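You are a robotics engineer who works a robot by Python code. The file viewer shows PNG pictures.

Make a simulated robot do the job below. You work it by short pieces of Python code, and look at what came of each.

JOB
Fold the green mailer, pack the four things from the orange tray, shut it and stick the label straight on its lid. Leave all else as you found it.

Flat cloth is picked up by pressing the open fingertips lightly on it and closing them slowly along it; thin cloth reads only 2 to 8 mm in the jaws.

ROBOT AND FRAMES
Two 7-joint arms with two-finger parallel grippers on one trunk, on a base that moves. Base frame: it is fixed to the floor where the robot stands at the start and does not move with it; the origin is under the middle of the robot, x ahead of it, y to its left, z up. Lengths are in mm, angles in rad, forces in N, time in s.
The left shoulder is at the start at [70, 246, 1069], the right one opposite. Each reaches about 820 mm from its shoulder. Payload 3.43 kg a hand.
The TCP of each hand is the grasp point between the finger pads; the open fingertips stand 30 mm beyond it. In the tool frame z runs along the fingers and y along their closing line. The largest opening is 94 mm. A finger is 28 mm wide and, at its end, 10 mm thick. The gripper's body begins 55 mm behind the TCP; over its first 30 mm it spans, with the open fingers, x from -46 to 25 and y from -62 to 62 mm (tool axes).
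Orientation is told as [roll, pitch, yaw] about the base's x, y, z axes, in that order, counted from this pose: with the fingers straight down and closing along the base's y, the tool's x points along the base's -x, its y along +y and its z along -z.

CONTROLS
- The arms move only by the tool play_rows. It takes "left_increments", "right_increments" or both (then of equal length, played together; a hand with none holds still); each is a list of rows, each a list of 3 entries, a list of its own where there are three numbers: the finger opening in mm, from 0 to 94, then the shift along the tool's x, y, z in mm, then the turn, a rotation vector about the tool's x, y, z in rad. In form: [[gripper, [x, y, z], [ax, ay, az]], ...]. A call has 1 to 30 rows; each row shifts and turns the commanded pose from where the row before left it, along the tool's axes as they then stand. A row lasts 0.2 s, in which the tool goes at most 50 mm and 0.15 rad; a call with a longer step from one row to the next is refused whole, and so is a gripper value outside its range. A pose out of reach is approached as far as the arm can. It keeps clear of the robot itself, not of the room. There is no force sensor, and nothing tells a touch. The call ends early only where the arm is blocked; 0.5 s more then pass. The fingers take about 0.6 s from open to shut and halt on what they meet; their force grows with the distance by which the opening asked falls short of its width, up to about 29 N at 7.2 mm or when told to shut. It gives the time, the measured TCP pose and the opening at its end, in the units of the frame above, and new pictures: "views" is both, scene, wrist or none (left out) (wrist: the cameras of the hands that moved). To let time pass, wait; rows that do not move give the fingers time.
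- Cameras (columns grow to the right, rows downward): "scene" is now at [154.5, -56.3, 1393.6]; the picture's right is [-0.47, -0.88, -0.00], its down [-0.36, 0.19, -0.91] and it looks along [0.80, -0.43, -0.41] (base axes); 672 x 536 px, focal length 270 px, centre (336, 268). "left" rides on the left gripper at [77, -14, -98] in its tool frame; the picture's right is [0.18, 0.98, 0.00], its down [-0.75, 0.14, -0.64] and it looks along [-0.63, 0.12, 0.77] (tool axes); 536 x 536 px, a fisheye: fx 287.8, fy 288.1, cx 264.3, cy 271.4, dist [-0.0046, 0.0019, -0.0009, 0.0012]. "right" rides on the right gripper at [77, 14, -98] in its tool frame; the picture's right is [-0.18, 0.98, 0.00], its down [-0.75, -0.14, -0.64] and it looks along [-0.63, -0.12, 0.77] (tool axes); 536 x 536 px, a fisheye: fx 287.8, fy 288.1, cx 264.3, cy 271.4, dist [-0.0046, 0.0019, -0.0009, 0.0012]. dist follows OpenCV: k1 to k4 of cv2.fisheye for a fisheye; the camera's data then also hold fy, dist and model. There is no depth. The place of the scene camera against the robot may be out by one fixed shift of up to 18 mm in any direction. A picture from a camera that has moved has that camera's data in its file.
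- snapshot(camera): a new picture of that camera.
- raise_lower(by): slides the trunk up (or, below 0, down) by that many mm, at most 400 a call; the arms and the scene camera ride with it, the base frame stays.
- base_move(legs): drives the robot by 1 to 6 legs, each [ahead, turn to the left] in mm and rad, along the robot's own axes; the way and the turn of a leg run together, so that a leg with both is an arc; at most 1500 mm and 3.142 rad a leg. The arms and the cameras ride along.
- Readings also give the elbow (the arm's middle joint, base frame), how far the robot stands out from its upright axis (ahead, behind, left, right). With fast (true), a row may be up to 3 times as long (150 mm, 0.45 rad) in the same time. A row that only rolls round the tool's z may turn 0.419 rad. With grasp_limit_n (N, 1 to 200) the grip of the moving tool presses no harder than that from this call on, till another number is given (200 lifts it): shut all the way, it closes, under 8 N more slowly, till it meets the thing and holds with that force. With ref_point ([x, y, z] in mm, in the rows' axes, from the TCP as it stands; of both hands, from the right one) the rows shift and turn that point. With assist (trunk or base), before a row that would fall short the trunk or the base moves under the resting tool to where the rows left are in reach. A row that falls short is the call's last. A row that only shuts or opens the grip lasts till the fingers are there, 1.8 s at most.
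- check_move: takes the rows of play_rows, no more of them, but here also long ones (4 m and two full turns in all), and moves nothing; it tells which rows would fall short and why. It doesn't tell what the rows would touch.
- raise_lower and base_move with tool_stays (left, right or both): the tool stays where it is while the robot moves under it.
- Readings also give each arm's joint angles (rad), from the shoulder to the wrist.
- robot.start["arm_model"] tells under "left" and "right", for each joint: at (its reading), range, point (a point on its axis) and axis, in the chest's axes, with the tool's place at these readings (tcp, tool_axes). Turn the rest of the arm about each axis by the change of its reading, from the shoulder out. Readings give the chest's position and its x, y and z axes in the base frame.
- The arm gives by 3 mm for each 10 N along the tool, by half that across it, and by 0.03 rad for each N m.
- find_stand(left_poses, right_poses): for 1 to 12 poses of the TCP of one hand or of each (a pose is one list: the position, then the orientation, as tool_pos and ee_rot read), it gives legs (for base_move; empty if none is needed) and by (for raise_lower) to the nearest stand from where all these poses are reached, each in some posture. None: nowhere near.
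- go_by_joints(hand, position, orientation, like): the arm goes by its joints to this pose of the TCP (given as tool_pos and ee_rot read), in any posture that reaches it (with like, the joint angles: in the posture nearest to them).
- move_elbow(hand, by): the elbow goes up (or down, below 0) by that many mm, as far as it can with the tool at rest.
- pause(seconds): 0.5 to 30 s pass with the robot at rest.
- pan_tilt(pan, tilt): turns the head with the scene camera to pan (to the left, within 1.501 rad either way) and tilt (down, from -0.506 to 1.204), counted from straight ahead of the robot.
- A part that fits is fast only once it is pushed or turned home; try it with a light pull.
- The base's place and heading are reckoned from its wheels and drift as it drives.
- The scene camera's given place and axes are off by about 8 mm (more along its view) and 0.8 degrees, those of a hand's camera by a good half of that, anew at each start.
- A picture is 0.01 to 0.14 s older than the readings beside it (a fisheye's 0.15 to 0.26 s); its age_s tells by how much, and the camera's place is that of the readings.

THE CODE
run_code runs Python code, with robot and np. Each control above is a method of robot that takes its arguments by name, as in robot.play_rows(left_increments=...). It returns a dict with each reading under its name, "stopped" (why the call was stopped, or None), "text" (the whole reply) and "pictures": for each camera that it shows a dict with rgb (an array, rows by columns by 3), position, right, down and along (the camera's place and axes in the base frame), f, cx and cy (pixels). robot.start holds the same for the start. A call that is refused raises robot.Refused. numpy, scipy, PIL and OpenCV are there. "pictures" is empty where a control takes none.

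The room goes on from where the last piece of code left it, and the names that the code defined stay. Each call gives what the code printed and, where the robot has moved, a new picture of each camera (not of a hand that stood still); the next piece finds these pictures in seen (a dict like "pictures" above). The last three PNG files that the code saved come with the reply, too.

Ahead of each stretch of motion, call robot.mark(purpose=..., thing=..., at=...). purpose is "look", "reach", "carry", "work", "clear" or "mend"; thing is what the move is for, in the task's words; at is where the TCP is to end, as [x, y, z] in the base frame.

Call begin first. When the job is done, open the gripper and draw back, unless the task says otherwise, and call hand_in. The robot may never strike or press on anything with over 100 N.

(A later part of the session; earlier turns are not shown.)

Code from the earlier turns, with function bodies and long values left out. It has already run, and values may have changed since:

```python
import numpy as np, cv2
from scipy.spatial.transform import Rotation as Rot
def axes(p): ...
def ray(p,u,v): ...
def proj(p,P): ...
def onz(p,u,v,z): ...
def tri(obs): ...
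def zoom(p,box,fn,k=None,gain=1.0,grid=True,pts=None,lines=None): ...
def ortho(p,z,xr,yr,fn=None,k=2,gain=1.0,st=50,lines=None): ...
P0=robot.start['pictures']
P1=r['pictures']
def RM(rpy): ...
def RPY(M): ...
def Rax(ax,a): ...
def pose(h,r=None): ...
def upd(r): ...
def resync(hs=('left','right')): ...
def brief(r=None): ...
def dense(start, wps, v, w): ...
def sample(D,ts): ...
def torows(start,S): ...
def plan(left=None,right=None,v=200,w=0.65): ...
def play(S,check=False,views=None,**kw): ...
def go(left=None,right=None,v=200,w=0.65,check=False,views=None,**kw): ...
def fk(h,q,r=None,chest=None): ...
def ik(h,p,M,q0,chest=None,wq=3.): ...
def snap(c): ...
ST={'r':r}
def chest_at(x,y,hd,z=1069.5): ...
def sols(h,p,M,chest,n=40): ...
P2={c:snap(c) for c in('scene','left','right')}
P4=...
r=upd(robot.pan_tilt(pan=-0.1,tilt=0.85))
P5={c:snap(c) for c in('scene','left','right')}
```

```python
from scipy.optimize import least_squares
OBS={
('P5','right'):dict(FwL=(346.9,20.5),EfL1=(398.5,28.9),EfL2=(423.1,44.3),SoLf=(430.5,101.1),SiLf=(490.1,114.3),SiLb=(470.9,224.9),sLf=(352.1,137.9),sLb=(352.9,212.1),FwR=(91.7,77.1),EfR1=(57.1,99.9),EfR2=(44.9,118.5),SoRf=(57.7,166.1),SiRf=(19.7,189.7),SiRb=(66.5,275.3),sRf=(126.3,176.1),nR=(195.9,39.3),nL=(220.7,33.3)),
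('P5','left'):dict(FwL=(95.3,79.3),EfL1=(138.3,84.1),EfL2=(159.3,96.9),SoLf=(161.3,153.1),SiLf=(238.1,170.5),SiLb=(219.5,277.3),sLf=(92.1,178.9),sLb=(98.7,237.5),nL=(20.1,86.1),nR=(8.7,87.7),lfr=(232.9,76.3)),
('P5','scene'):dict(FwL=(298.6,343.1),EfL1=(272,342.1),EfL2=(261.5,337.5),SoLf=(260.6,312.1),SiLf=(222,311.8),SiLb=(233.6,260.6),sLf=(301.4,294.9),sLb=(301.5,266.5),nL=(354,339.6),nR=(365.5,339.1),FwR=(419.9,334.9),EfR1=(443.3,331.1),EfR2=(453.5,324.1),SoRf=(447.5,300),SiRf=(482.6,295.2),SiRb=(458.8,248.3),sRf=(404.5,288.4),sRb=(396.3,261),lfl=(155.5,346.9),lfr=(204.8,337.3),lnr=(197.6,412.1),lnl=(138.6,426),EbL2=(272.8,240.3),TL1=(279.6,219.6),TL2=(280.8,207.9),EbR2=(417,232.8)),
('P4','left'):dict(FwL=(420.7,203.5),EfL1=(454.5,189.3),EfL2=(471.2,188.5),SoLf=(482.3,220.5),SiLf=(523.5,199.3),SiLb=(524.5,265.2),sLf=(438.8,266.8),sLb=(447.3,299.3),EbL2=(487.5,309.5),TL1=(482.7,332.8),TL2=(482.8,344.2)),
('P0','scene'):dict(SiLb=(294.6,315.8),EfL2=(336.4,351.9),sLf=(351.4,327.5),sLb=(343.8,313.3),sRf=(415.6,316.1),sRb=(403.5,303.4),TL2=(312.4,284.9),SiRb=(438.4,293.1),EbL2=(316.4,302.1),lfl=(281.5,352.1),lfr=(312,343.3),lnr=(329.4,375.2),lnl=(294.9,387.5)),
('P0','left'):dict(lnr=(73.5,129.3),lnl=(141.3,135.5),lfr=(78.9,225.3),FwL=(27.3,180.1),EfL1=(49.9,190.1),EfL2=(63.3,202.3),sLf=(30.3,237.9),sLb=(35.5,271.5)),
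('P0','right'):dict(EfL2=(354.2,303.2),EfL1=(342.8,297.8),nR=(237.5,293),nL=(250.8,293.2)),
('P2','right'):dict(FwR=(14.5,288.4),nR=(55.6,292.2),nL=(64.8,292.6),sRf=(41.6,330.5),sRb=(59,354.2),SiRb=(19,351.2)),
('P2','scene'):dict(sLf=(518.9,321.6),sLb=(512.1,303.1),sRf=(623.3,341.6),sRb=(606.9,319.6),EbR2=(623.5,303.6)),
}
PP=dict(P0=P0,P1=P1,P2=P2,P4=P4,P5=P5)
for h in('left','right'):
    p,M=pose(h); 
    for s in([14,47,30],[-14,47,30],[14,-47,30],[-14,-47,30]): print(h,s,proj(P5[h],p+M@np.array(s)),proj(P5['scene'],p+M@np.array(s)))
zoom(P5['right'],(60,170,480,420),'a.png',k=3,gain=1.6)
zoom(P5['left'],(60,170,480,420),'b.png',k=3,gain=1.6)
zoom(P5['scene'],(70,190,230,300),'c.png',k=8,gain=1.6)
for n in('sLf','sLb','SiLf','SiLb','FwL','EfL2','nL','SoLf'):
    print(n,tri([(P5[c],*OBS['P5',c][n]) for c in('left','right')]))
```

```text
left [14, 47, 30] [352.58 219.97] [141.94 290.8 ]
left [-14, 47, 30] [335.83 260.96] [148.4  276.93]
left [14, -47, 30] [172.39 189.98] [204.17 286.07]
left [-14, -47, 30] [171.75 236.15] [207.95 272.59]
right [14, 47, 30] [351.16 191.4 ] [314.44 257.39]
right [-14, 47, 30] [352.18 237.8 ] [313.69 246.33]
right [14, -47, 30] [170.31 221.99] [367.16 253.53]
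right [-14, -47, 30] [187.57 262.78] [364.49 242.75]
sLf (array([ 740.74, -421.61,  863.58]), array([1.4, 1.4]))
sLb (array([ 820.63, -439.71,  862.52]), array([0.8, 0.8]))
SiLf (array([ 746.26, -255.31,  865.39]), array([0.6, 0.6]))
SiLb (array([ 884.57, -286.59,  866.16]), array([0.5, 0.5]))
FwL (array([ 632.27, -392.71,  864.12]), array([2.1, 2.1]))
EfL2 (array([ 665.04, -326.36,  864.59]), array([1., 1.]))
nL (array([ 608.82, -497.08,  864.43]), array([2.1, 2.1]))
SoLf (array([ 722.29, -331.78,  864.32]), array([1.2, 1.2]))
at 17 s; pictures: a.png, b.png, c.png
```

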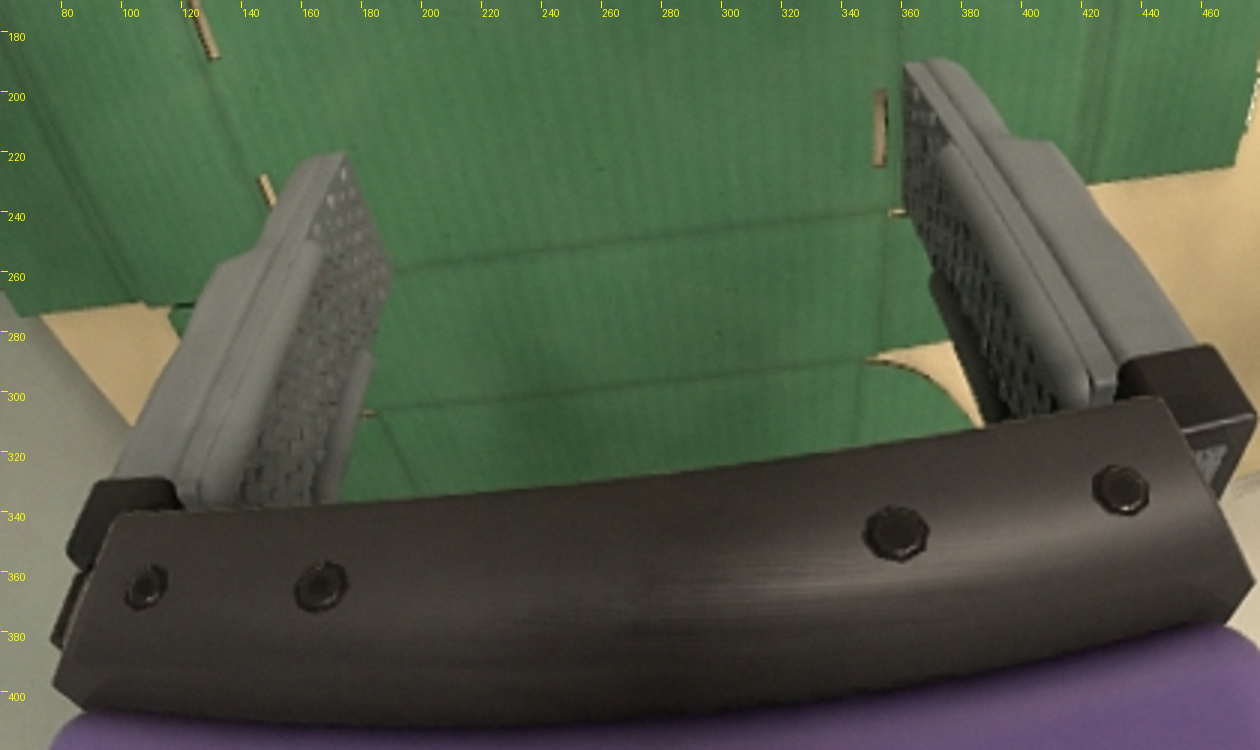

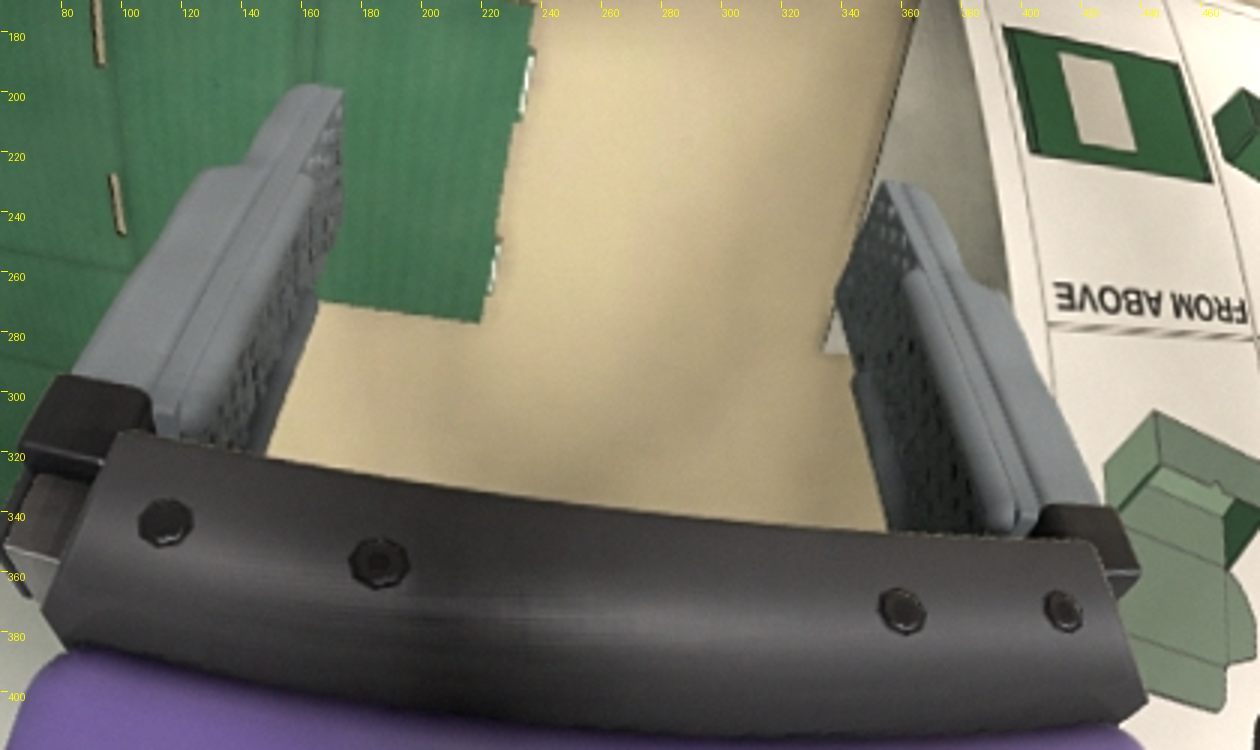

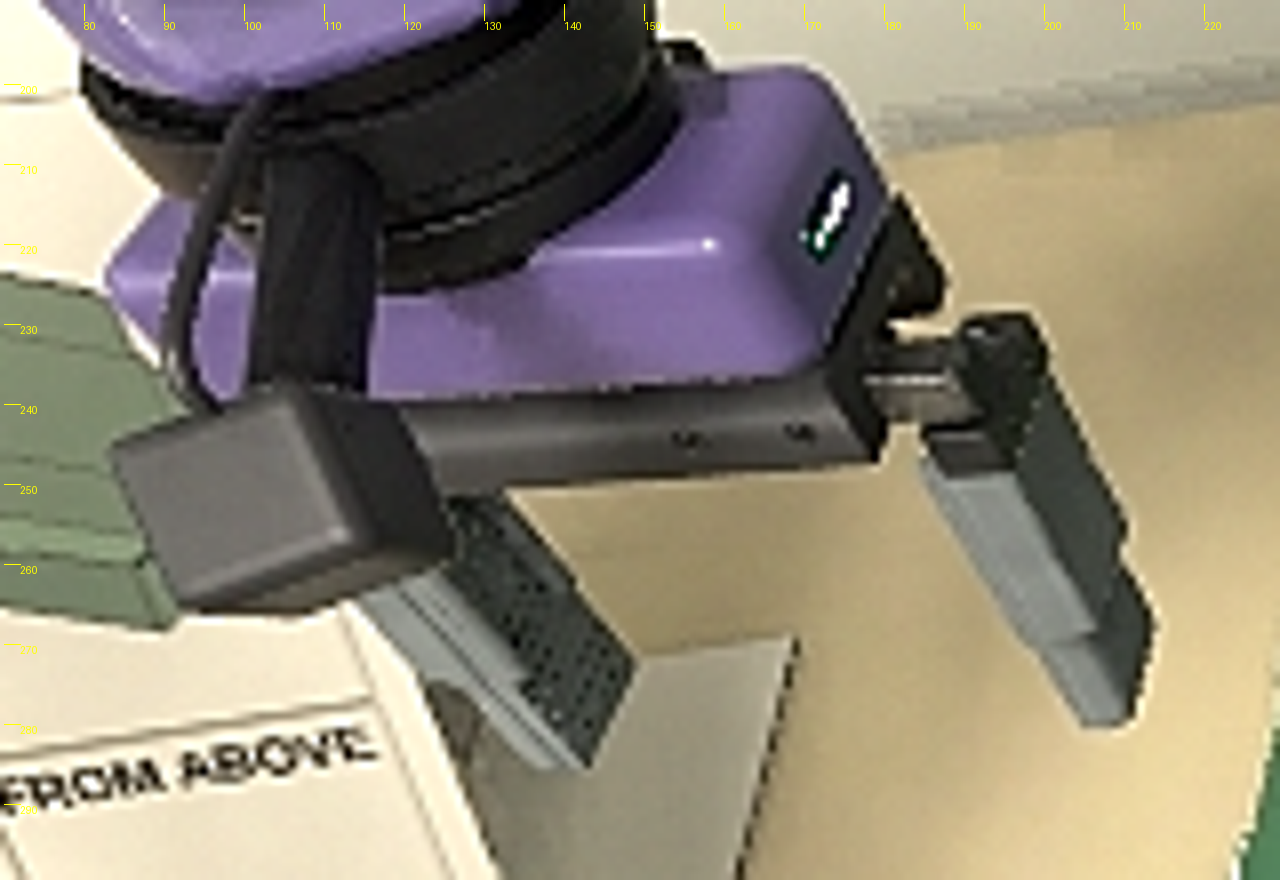

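```python
TO={'right':dict(t1=(360.7,190.3),t2=(360.2,237.5),t3=(174.5,219.8),t4=(190.3,259),s1=(107.7,365.2),s2=(166.3,365),s3=(358.5,347.5),s4=(433,332.7)),
'left':dict(t1=(355,229.7),t2=(337.7,267.5),t3=(173.7,199),t4=(173.8,241.5),s1=(114.7,343.7),s2=(186,357),s3=(360,373.3),s4=(413.8,373.3))}
TS={'right':dict(t1=(312.4,253),t3=(365.5,248.8),s4=(313.9,214.1),s2=(354.4,211.3),s1=(365.5,210.3)),'left':dict(t1=(143,285.8),t2=(149.3,272),t3=(204.9,280.4),s2=(155.8,244.5),s1=(169.5,243.6))}
POSE5={h:pose(h) for h in('left','right')}
HD=dict(P0=0,P1=0,P2=0,P4=-1.038,P5=-0.192)
names=sorted({n for o in OBS.values() for n in o})
X0={n:tri([(PP[g][c],*o[n]) for (g,c),o in OBS.items() if n in o])[0] if sum(n in o for o in OBS.values())>1 else None for n in names}
for n in names:
    if X0[n] is None:
        (g,c),o=[(k,o) for k,o in OBS.items() if n in o][0]; X0[n]=onz(PP[g][c],*o[n],950)
def corr(p,c6,sh=None,hd=0,od=None):
    A=axes(p); q=dict(p); pos=np.array(p['position'])+A.T@c6[:3]
    A=Rot.from_rotvec(c6[3:6]).as_matrix()@A
    if sh is not None: pos=pos+Rax([0,0,1],hd)@sh
    if od is not None:
        Z=Rax([0,0,1],od[2]+1e-12); c0=np.array([254,-362,0.]); pos=Z@(pos-c0)+c0+np.array([od[0],od[1],0]); A=A@Z.T
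    q['position']=pos; q['right'],q['down'],q['along']=A; return q
def unpack(x):
    d=dict(left=x[0:6],right=x[6:12],scene=x[12:18],sh=x[18:21],od={'P0':x[21:24],'P2':x[21:24],'P4':x[24:27],'P5':None},g=x[27:34])
    d['X']={n:x[34+3*i:37+3*i] for i,n in enumerate(names)}; return d
def toolpts(g): 
    return dict(t1=[g[0],g[5],g[6]],t2=[-g[0],g[5],g[6]],t3=[g[0],-g[5],g[6]],t4=[-g[0],-g[5],g[6]],s1=[g[1],-g[3],g[2]],s2=[g[1],-g[4],g[2]],s3=[g[1],g[4],g[2]],s4=[g[1],g[3],g[2]])
def cam(d,g,c): return corr(PP[g][c],d[c],d['sh'] if c=='scene' else None,HD[g],d['od'][g])
def res(x,verb=False):
    d=unpack(x); out=[]
    for (g,c),o in OBS.items():
        p=cam(d,g,c); ns=list(o); e=proj(p,np.array([d['X'][n] for n in ns]))-np.array([o[n] for n in ns]); out.append(e.ravel()/0.5)
        if verb: print(g,c,np.round(np.sqrt((e**2).mean()),2),np.abs(e).max())
    tp=toolpts(d['g'])
    for h in TO:
        p,M=POSE5[h]
        for c,o in((h,TO[h]),('scene',TS[h])):
            e=proj(cam(d,'P5',c),np.array([p+M@np.array(tp[n]) for n in o]))-np.array(list(o.values())); out.append(e.ravel()/0.8)
            if verb: print('tool',h,c,e.ravel())
    out+= [d['left']/[3,3,3,.006,.006,.006],d['right']/[3,3,3,.006,.006,.006],d['scene']/[5,5,8,.01,.01,.01],d['sh']/9,x[21:27]/[8,8,.015,5,5,.01],[(d['g'][0]-13.5)/1,(d['g'][5]-47)/0.5,(d['g'][6]-30)/0.5]]
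    return np.concatenate(out)
x0=np.r_[np.zeros(27),[13.5,25,-60,38,22,47,30],np.concatenate([X0[n] for n in names])]
sol=least_squares(res,x0,x_scale='jac'); res(sol.x,True); CAL=unpack(sol.x)
np.set_printoptions(precision=4)
for k in('left','right','scene','sh','od','g'): print(k,CAL[k])
np.set_printoptions(precision=1)
cov=np.linalg.inv(sol.jac.T@sol.jac); sd=np.sqrt(np.diag(cov))
for i,n in enumerate(names): print(n,CAL['X'][n],sd[34+3*i:37+3*i])
np.set_printoptions(precision=2)
```

```text
P5 right 0.2 0.4915117220608636
P5 left 0.28 0.6164013283193128
P5 scene 0.23 0.9765841733197931
P4 left 0.2 0.47737605237978187
P0 scene 0.2 0.4887982661349497
P0 left 0.31 0.751982906419677
P0 right 0.23 0.4188284432049443
P2 right 0.24 0.4013566249280416
P2 scene 0.21 0.4094994554244522
tool right right [-0.07  0.04  0.36 -1.77 -0.07  0.21  0.39  1.45  0.1   0.38 -0.37  0.37 -0.35 -0.29  0.25 -0.01]
tool right scene [ 0.2  -0.42 -0.   -0.24  0.16 -0.27  0.06 -0.17  0.57  0.05]
tool left left [-0.84 -0.52  0.14 -0.16  0.67  0.03 -0.07  0.85  0.13  0.07  0.01  0.17  0.02 -0.33 -0.23 -0.27]
tool left scene [-0.38  0.02 -0.67  0.71 -0.37  0.56  0.03  0.34  0.34  0.26]
left [-1.0328 -4.0757 -2.4954  0.0017  0.0002  0.0028]
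right [-3.7877  1.5193  2.5907 -0.0049 -0.0029  0.0058]
scene [  0.1881  -4.9696 -12.7051   0.0129   0.0036  -0.0028]
sh [ -0.7813  -4.4193 -10.624 ]
od {'P0': array([-3.3886,  4.5223,  0.0003]), 'P2': array([-3.3886,  4.5223,  0.0003]), 'P4': array([ 0.7295,  4.8991, -0.0006]), 'P5': None}
g [ 13.4821  23.5584 -63.1617  39.3184  21.5948  47.6114  29.9182]
EbL2 [ 929.9 -389.3  861. ] [3.8 0.9 2.7]
EbR2 [ 842.2 -759.4  865.7] [4.1 4.  4. ]
EfL1 [ 645.4 -349.9  860.2] [0.6 0.4 1.2]
EfL2 [ 662.7 -329.2  860.4] [0.6 0.4 1.2]
EfR1 [ 572.6 -678.1  859.4] [0.9 1.3 2.1]
EfR2 [ 579.5 -704.4  860.3] [0.9 1.4 2.1]
FwL [ 629.6 -396.4  860. ] [0.6 0.4 1.2]
FwR [ 578.2 -628.9  860.1] [0.8 0.8 1.5]
SiLb [ 884.6 -288.4  861.7] [1.2 0.6 1.4]
SiLf [ 744.6 -257.1  860.8] [0.8 0.5 1.3]
SiRb [ 764.4 -836.9  860.3] [1.4 2.5 2.3]
SiRf [ 623.4 -805.3  859.7] [1.  2.2 2.3]
SoLf [ 720.6 -334.6  860.3] [0.7 0.4 1.2]
SoRf [ 634.5 -725.   859.1] [0.9 1.8 2.4]
TL1 [1011.7 -419.7  858.1] [7.1 1.1 4.3]
TL2 [1064.2 -431.8  858.6] [5.4 1.3 3.2]
lfl [ 654.6 -174.1  933.9] [1.5 1.  2. ]
lfr [ 648.  -251.   934.9] [0.6 0.4 1.3]
lnl [ 539.4 -167.   934.5] [0.8 0.6 1.4]
lnr [ 534.3 -243.   934.6] [0.7 0.6 1.3]
nL [ 606.1 -502.2  859.8] [0.7 0.4 1.2]
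nR [ 601.5 -523.5  859.5] [0.7 0.5 1.2]
sLb [ 819.5 -442.9  860.2] [0.9 0.5 1.3]
sLf [ 739.3 -425.2  860.3] [0.7 0.4 1.2]
sRb [ 768.3 -665.7  862.7] [2.2 2.2 2.3]
sRf [ 689.2 -649.2  861.7] [0.8 1.  1.6]
at 17 s; pictures: none, as the robot has not moved
```

```python
def C(p,c):
    return corr(p,CAL[c],CAL['sh'] if c=='scene' else None,ST['r']['robot x, y, heading'][2])
def look(cs=('scene','left','right')): return {c:C(snap(c),c) for c in cs}
Q5={c:C(P5[c],c) for c in P5}
BX=dict(o=np.array([754.,-545.7,860.]),yaw=-0.2177)
def BR(): return Rax([0,0,1],BX['yaw'])
def W(a,b=None,z=None):
    v=np.array(a,float) if b is None else np.array([a,b,z],float); return v@BR().T+BX['o']
def Bf(P): return (np.array(P,float)-BX['o'])@BR()
for n in names: print(n,Bf(CAL['X'][n]))
def orthoB(p,z,ar,br,fn,k=2,gain=1.5,st=50,lines=None):
    q=dict(p); q['position']=Bf(p['position']); q['right'],q['down'],q['along']=axes(p)@BR()
    return ortho(q,z,ar,br,fn,k,gain,st,lines)
orthoB(Q5['scene'],0,(-330,400),(-380,480),'a.png',k=1.7)
orthoB(Q5['right'],0,(-180,230),(-300,300),'b.png',k=2.5)
orthoB(cam(CAL,'P0','scene'),0,(-330,400),(-380,480),'c.png',k=1.7)
```

```text
EbL2 [137.99 190.71   0.97]
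EbR2 [ 132.23 -189.59    5.65]
EfL1 [-148.36  167.68    0.21]
EfL2 [-135.89  191.72    0.37]
EfR1 [-148.54 -168.51   -0.64]
EfR2 [-136.12 -192.67    0.32]
FwL [-153.71  118.91    0.  ]
FwR [-153.66 -119.21    0.06]
SiLb [ 71.98 279.49   1.71]
SiLf [-71.51 279.74   0.84]
SiRb [  73.09 -282.06    0.34]
SiRf [ -71.48 -281.64   -0.31]
SoLf [-78.25 198.86   0.32]
SoRf [ -77.94 -200.83   -0.88]
TL1 [224.39 178.69  -1.9 ]
TL2 [278.29 178.25  -1.38]
lfl [-177.36  341.37   73.92]
lfr [-167.14  264.8    74.95]
lnl [-291.34  323.46   74.46]
lnr [-279.92  248.1    74.56]
nL [-153.85   10.56   -0.16]
nR [-153.7   -11.27   -0.54]
sLb [ 41.76 114.49   0.18]
sLf [-40.4  114.52   0.29]
sRb [  39.86 -114.04    2.69]
sRf [ -40.95 -115.1     1.73]
at 17 s; pictures: a.png, b.png, c.png
```

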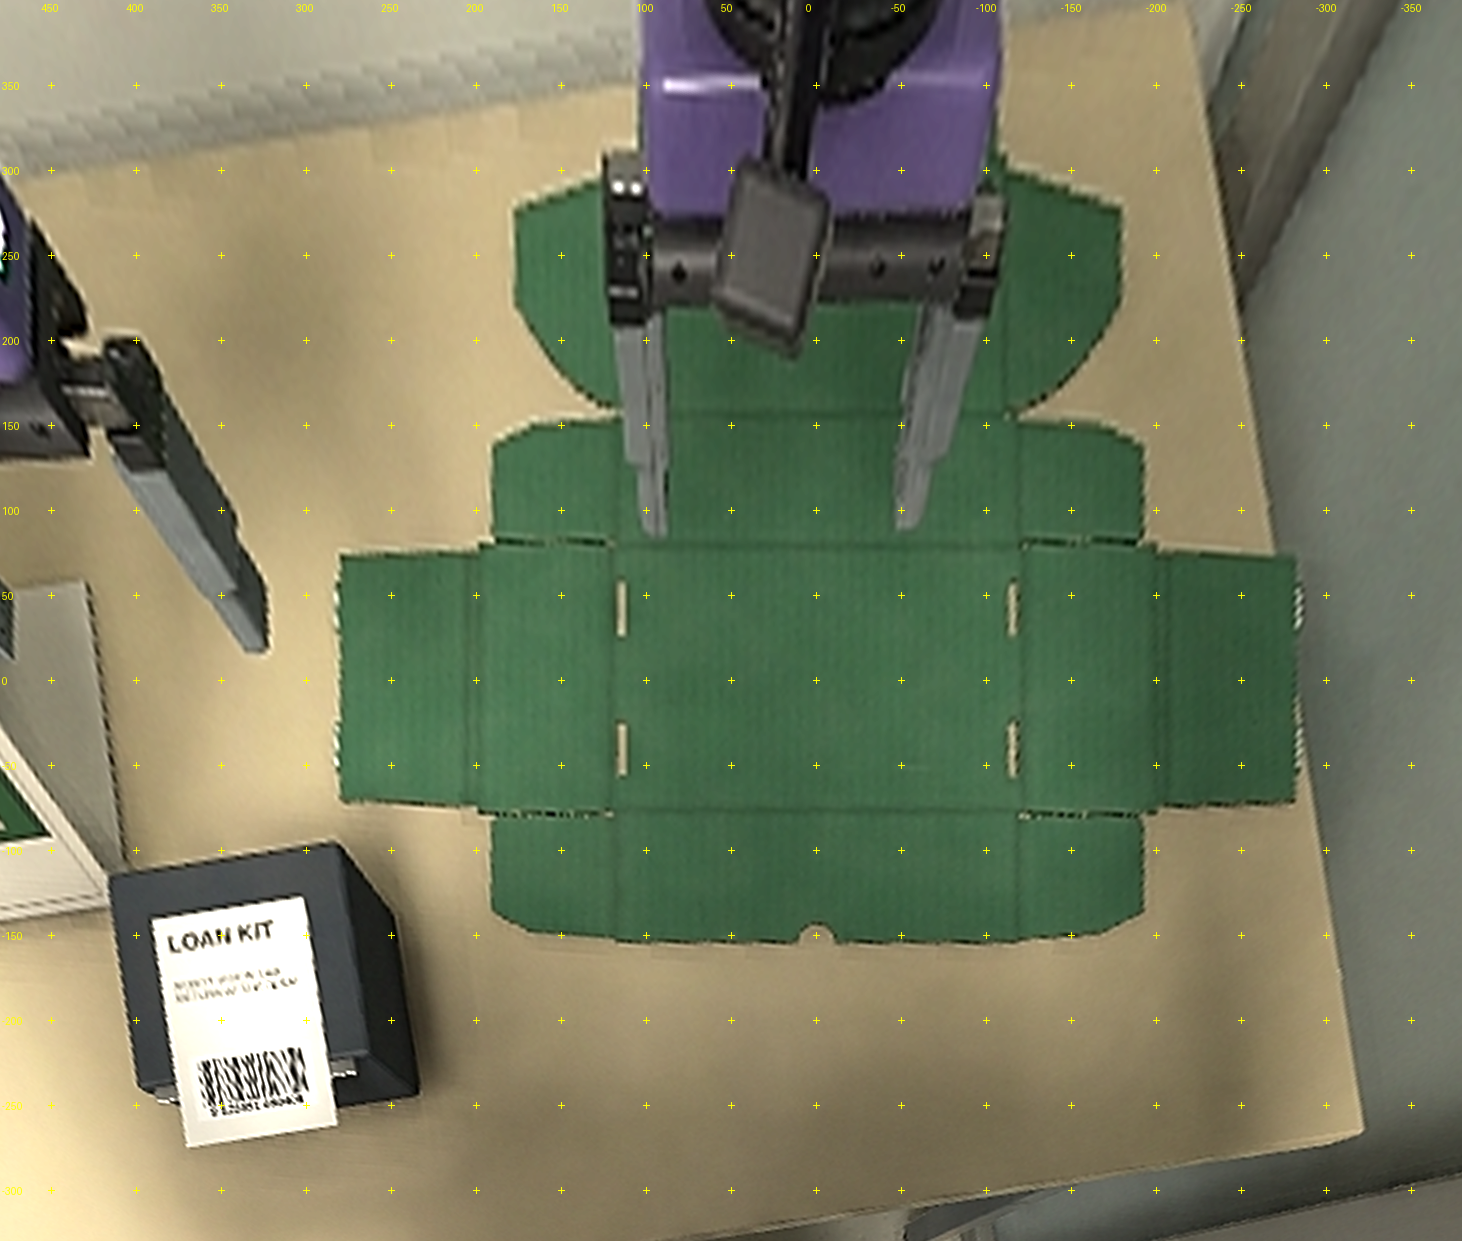

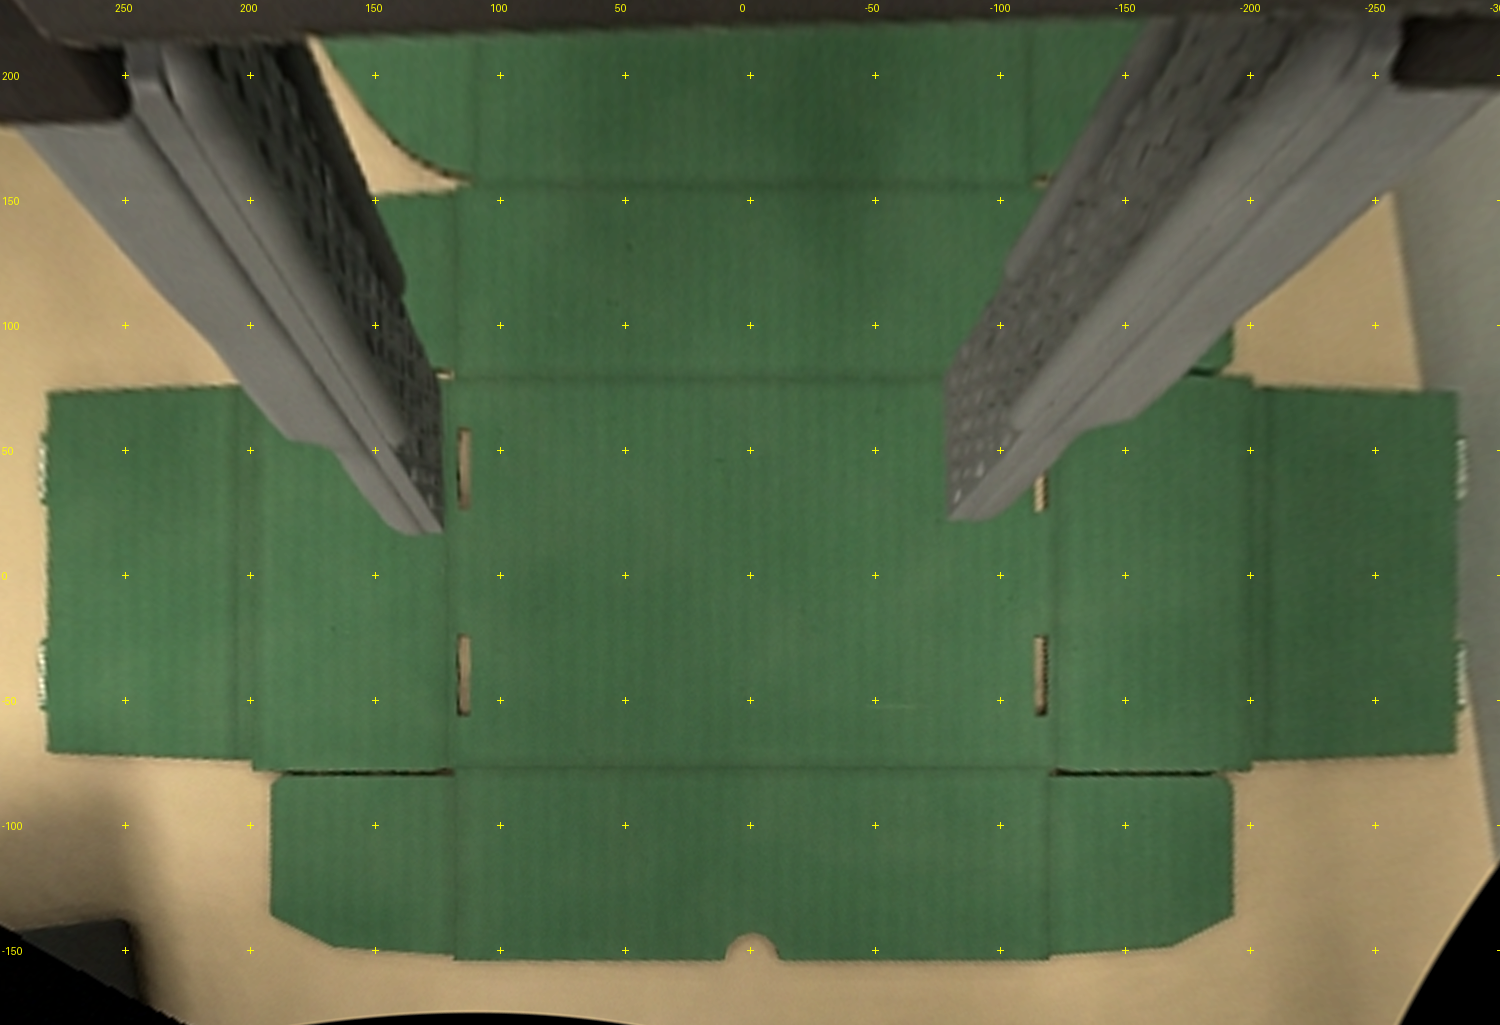

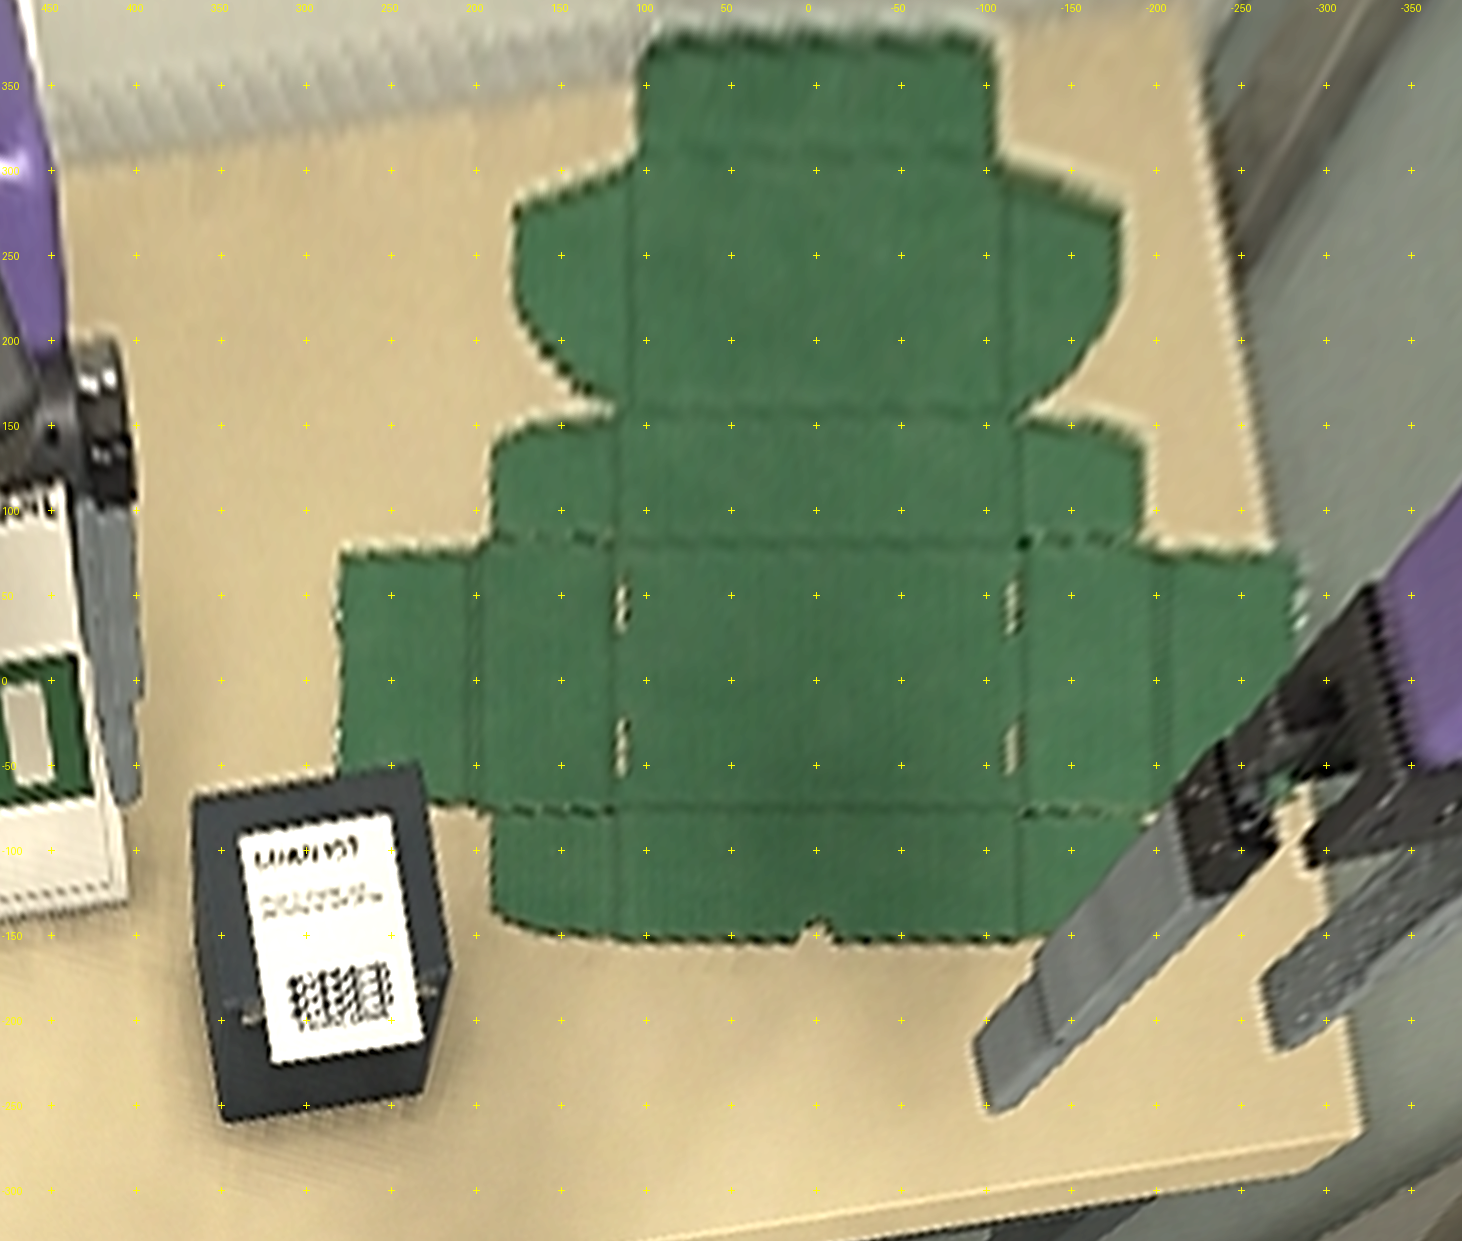

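```python
BX['o']=W(0.7,-0.7,0)
def OB(z,y):
    z=np.array(z,float); z/=np.linalg.norm(z); y=np.array(y,float); y-=z*(y@z); y/=np.linalg.norm(y)
    return BR()@np.array([np.cross(y,z),y,z]).T
def TC(pB,M,tp): return W(pB)-M@np.array(tp,float)
def TP(h,tp): p,M=pose(h); return Bf(p+M@np.array(tp,float))
rad=np.radians
def sn(d): return np.sin(rad(d))
def cs(d): return np.cos(rad(d))
Mh=OB([0,-sn(28),-cs(28)],[1,0,0]); hp=[13.5,0,30]
Mk=OB([sn(1.8),0,-cs(1.8)],[-1,0,0]); kp=[0,47.3,30]
Lw=[(TC([20,110,90],Mh,hp),Mh),(TC([20,45,12],Mh,hp),Mh)]
Rw=[(TC([-160,-32,70],Mk,kp),Mk),(TC([-160,-32,12],Mk,kp),Mk)]
go(left=Lw,right=Rw,check=True)
Rw2=Rw+[(TC([-155,-32,0],Mk,kp),Mk),(TC([-130,-32,52],Mk,kp),Mk),(TC([-50,-32,50],Mk,kp),Mk)]
Sx=plan(left=Lw,right=Rw); n=len(Sx['left'])
Sx['right']+=[(w[0],w[1],94) for w in Rw2[2:]]; Sx['left']+=[Sx['left'][-1]]*3
play(Sx,check=True)
for h,w in(('left',Lw[-1]),('right',Rw[-1]),('right',Rw2[-1])):
    q,e=ik(h,w[0],w[1],ST['r'][h+'_joint angles']); print(h,w[0],q,e,fk(h,q)[2][3])
```

```text
check 17 rows: every row is in reach
check 20 rows: every row is in reach
left [ 784.25 -504.8   904.83] [ 1.98  0.25  1.01  1.39 -0.42 -1.02 -0.57] 0.12795407568512046 [ 644.75 -138.09 1169.37]
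right [ 636.64 -553.23  903.47] [ 2.59  0.33  0.6   2.11 -0.54 -0.99 -0.28] 0.11426736732232337 [ 426.64 -725.94 1295.15]
right [ 744.04 -576.99  941.47] [ 2.44  0.25  0.6   1.65 -0.33 -1.22 -0.49] 0.09368571401020877 [ 464.75 -709.63 1272.72]
at 17 s; pictures: scene
```

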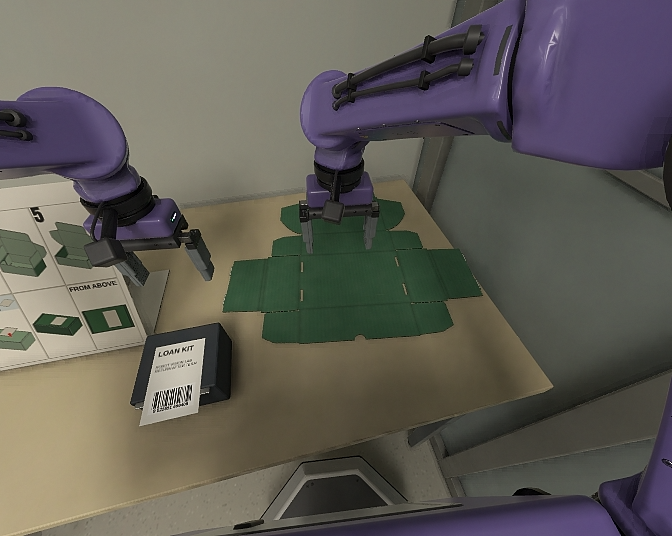

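```python
ortho(cam(CAL,'P4','right'),0,(-200,900),(-1100,-400),'a.png',k=1.2,st=100,gain=1.6)
ortho(cam(CAL,'P4','scene'),0,(-200,900),(-1100,-400),'b.png',k=1.2,st=100,gain=1.8)
```

```text
at 17 s; pictures: a.png, b.png
```

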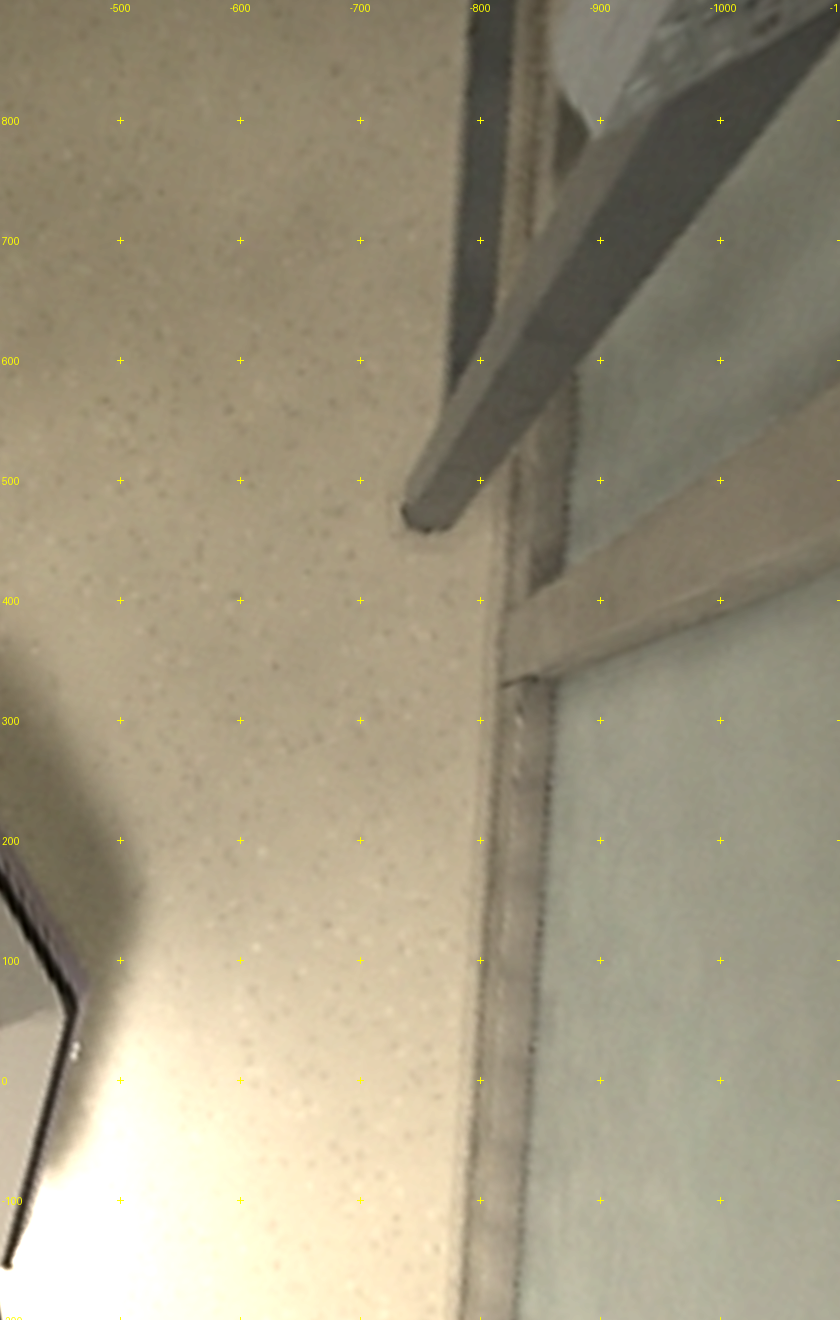

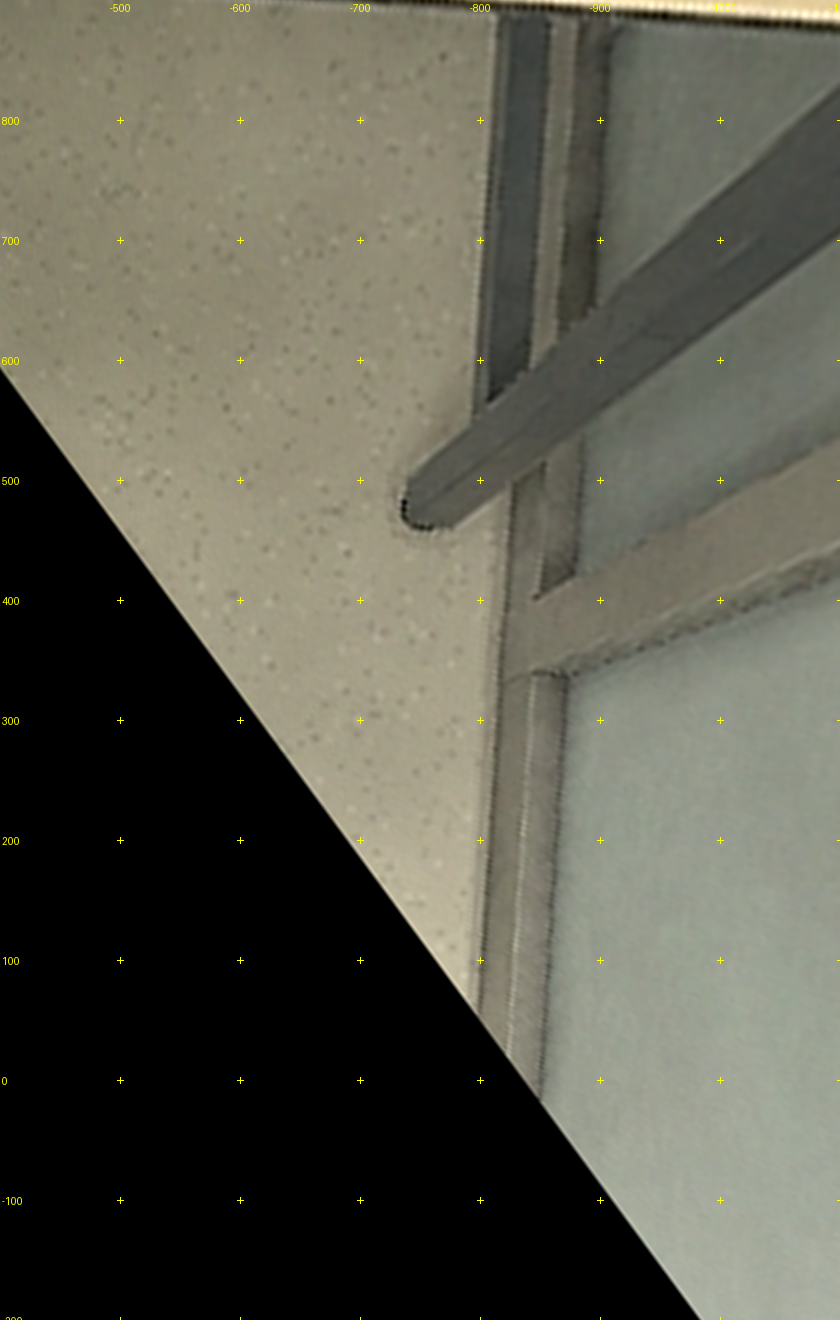

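```python
Sx=plan(left=Lw,right=Rw)
robot.mark(purpose='reach',thing='green mailer, front wall',at=[float(v) for v in Rw[-1][0]])
r=play({h:s[:10] for h,s in Sx.items()}); print(r['stands out'])
if r['right_elbow'][1]>-680:
    r=play({h:s[10:] for h,s in Sx.items()}); print(r['stands out'])
Q=look()
print(TP('left',hp),TP('right',kp))
```

```text
t 19.9 stopped None base [254.0, -361.9, -0.192] chest z 1070.7
  left [ 775.5 -380.   999. ] [-0.092, -0.359, -1.3] gap 94.0 err [-2.4  1.   0.3] [-0.  0.  0.] elb [587.2, -40.5, 1238.1] q [2.365, 0.553, 0.881, 1.716, -0.394, -1.187, -0.038]
  right [ 665.7 -536.7  984.4] [-0.021, -0.008, 0.838] gap 93.8 err [-0.8  0.8 -0.5] [ 0. -0. -0.] elb [392.8, -670.4, 1331.5] q [2.779, 0.147, 0.553, 1.923, -0.07, -1.161, -0.01]
[577.0, 272.0, 458.0, 338.0]
t 22.0 stopped None base [254.0, -361.9, -0.192] chest z 1069.0
  left [ 784.3 -503.9  904.6] [0.002, -0.488, -1.788] gap 94.0 err [ 0.1  0.9 -0.2] [ 0. -0.  0.] elb [649.9, -133.7, 1158.2] q [1.948, 0.274, 1.059, 1.395, -0.476, -1.045, -0.536]
  right [ 634.8 -553.6  904.3] [-0.034, -0.002, 1.351] gap 93.8 err [-1.8 -0.4  0.8] [ 0. -0. -0.] elb [420.0, -704.2, 1307.6] q [2.648, 0.26, 0.55, 2.121, -0.445, -0.922, -0.382]
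[610.0, 272.0, 377.0, 374.0]
[19.92 45.92 11.77] [-161.63  -32.6    12.71]
at 22 s; pictures: scene, right, left
```

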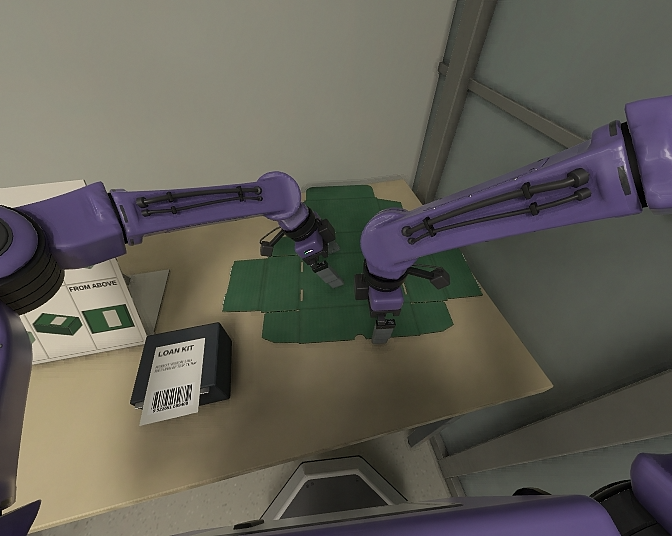

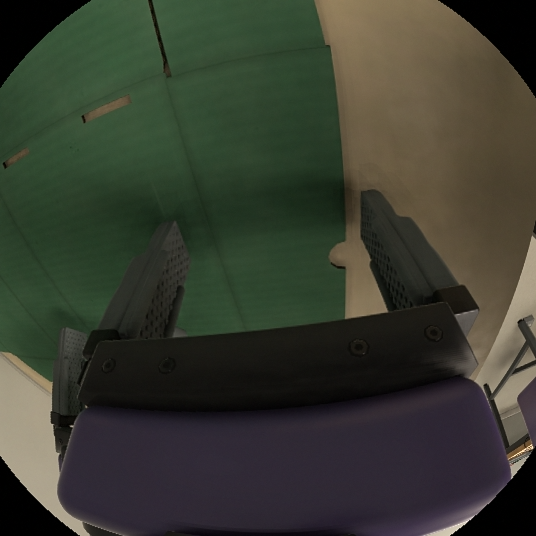

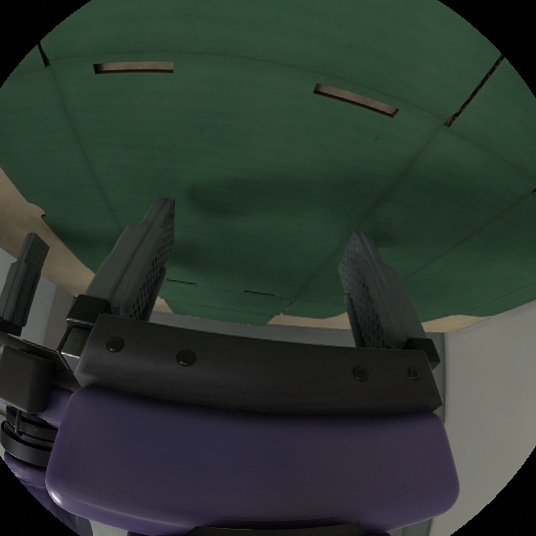

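```python
open('box.py','w').write('''
# panels in flat coordinates; hinge: (point, axis) so that a positive angle folds up
def mir(P): return [(a,-b) for a,b in P]
PAN={}
def addp(n,par,hp,ax,poly): PAN[n]=(par,np.array([hp[0],hp[1],0.]),np.array([ax[0],ax[1],0.]),np.array([(a,b,0.) for a,b in poly]))
addp('B',None,(0,0),(1,0),[(-78,-122),(-78,122),(78,122),(78,-122)])
addp('F','B',(-78,0),(0,1),[(-78,-119),(-154.4,-119),(-154.4,-11),(-143.4,0),(-154.4,11),(-154.4,119),(-78,119)])
addp('K','B',(78,0),(0,-1),[(78,-119),(156,-119),(156,119),(78,119)])
addp('T','K',(156,0),(0,-1),[(156,-111),(309,-111),(309,111),(156,111)])
addp('U','T',(309,0),(0,-1),[(309,-105),(365,-105),(378,-92),(378,92),(365,105),(309,105)])
for s,n in((1,'L'),(-1,'R')):
    m=(lambda P:P) if s==1 else mir
    addp('F'+n,'F',(0,119*s),(s,0),m([(-81,119),(-81,189),(-84,192.3),(-136.7,192.3),(-149.1,168.2),(-152.5,119)]))
    addp('K'+n,'K',(0,119*s),(s,0),m([(81,119),(81,189),(84,192.3),(136.7,192.3),(149.1,168.2),(152.5,119)]))
    addp('T'+n,'T',(0,111*s),(s,0),m([(159,111),(162,126),(172,142),(195,163),(224,178.5),(278,178.5),(303,111)]))
    addp('O'+n,'B',(0,122*s),(s,0),m([(-78.5,122),(-78.5,199.7),(78.5,199.7),(78.5,122)]))
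    addp('S'+n,'O'+n,(0,199.7*s),(s,0),m([(-75,199.7),(-75,206),(75,206),(75,199.7)]))
    addp('I'+n,'S'+n,(0,206*s),(s,0),m([(-75,206),(-72,280.8),(-55,280.8),(-53,284.3),(-29,284.3),(-27,280.8),(27,280.8),(29,284.3),(53,284.3),(55,280.8),(72,280.8),(75,206)]))
def ptf(n,ang):
    par,hp,ax,_=PAN[n]
    if par is None: return np.eye(3),np.zeros(3)
    Rp,tp=ptf(par,ang); Rl=Rot.from_rotvec(ax*np.radians(ang.get(n,0))).as_matrix()
    return Rp@Rl,Rp@(hp-Rl@hp)+tp
def bp(n,ang,a,b,z=0):
    Rn,t=ptf(n,ang); return Rn@np.array([a,b,z],float)+t
def blines(ang,only=None):
    out=[]
    for n,(par,hp,ax,poly) in PAN.items():
        if only and n not in only: continue
        Rn,t=ptf(n,ang); P=poly@Rn.T+t; out.append(W(np.vstack([P,P[:1]])))
    for sa in(1,-1):
        for sb in(1,-1):
            out.append(W(np.array([(25*sa,112.4*sb,0),(57*sa,112.4*sb,0),(57*sa,117*sb,0),(25*sa,117*sb,0),(25*sa,112.4*sb,0)])))
    return out
def show(p,fn,ang=None,box=None,k=None,gain=1.8,only=None,pts=None):
    box=box or (0,0,p['rgb'].shape[1],p['rgb'].shape[0])
    zoom(p,box,fn,k=k,gain=gain,lines=blines(ang,only) if ang is not None else None,pts=pts)
''')
exec(open('box.py').read())
show(Q['right'],'a.png',{},(0,0,450,340),k=3,gain=2.2)
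show(Q['left'],'b.png',{},(0,20,536,340),k=3,gain=2.2)
show(Q['left'],'c.png',None,(80,45,190,95),k=12,gain=2.5)
```

```text
at 22 s; pictures: a.png, b.png, c.png
```

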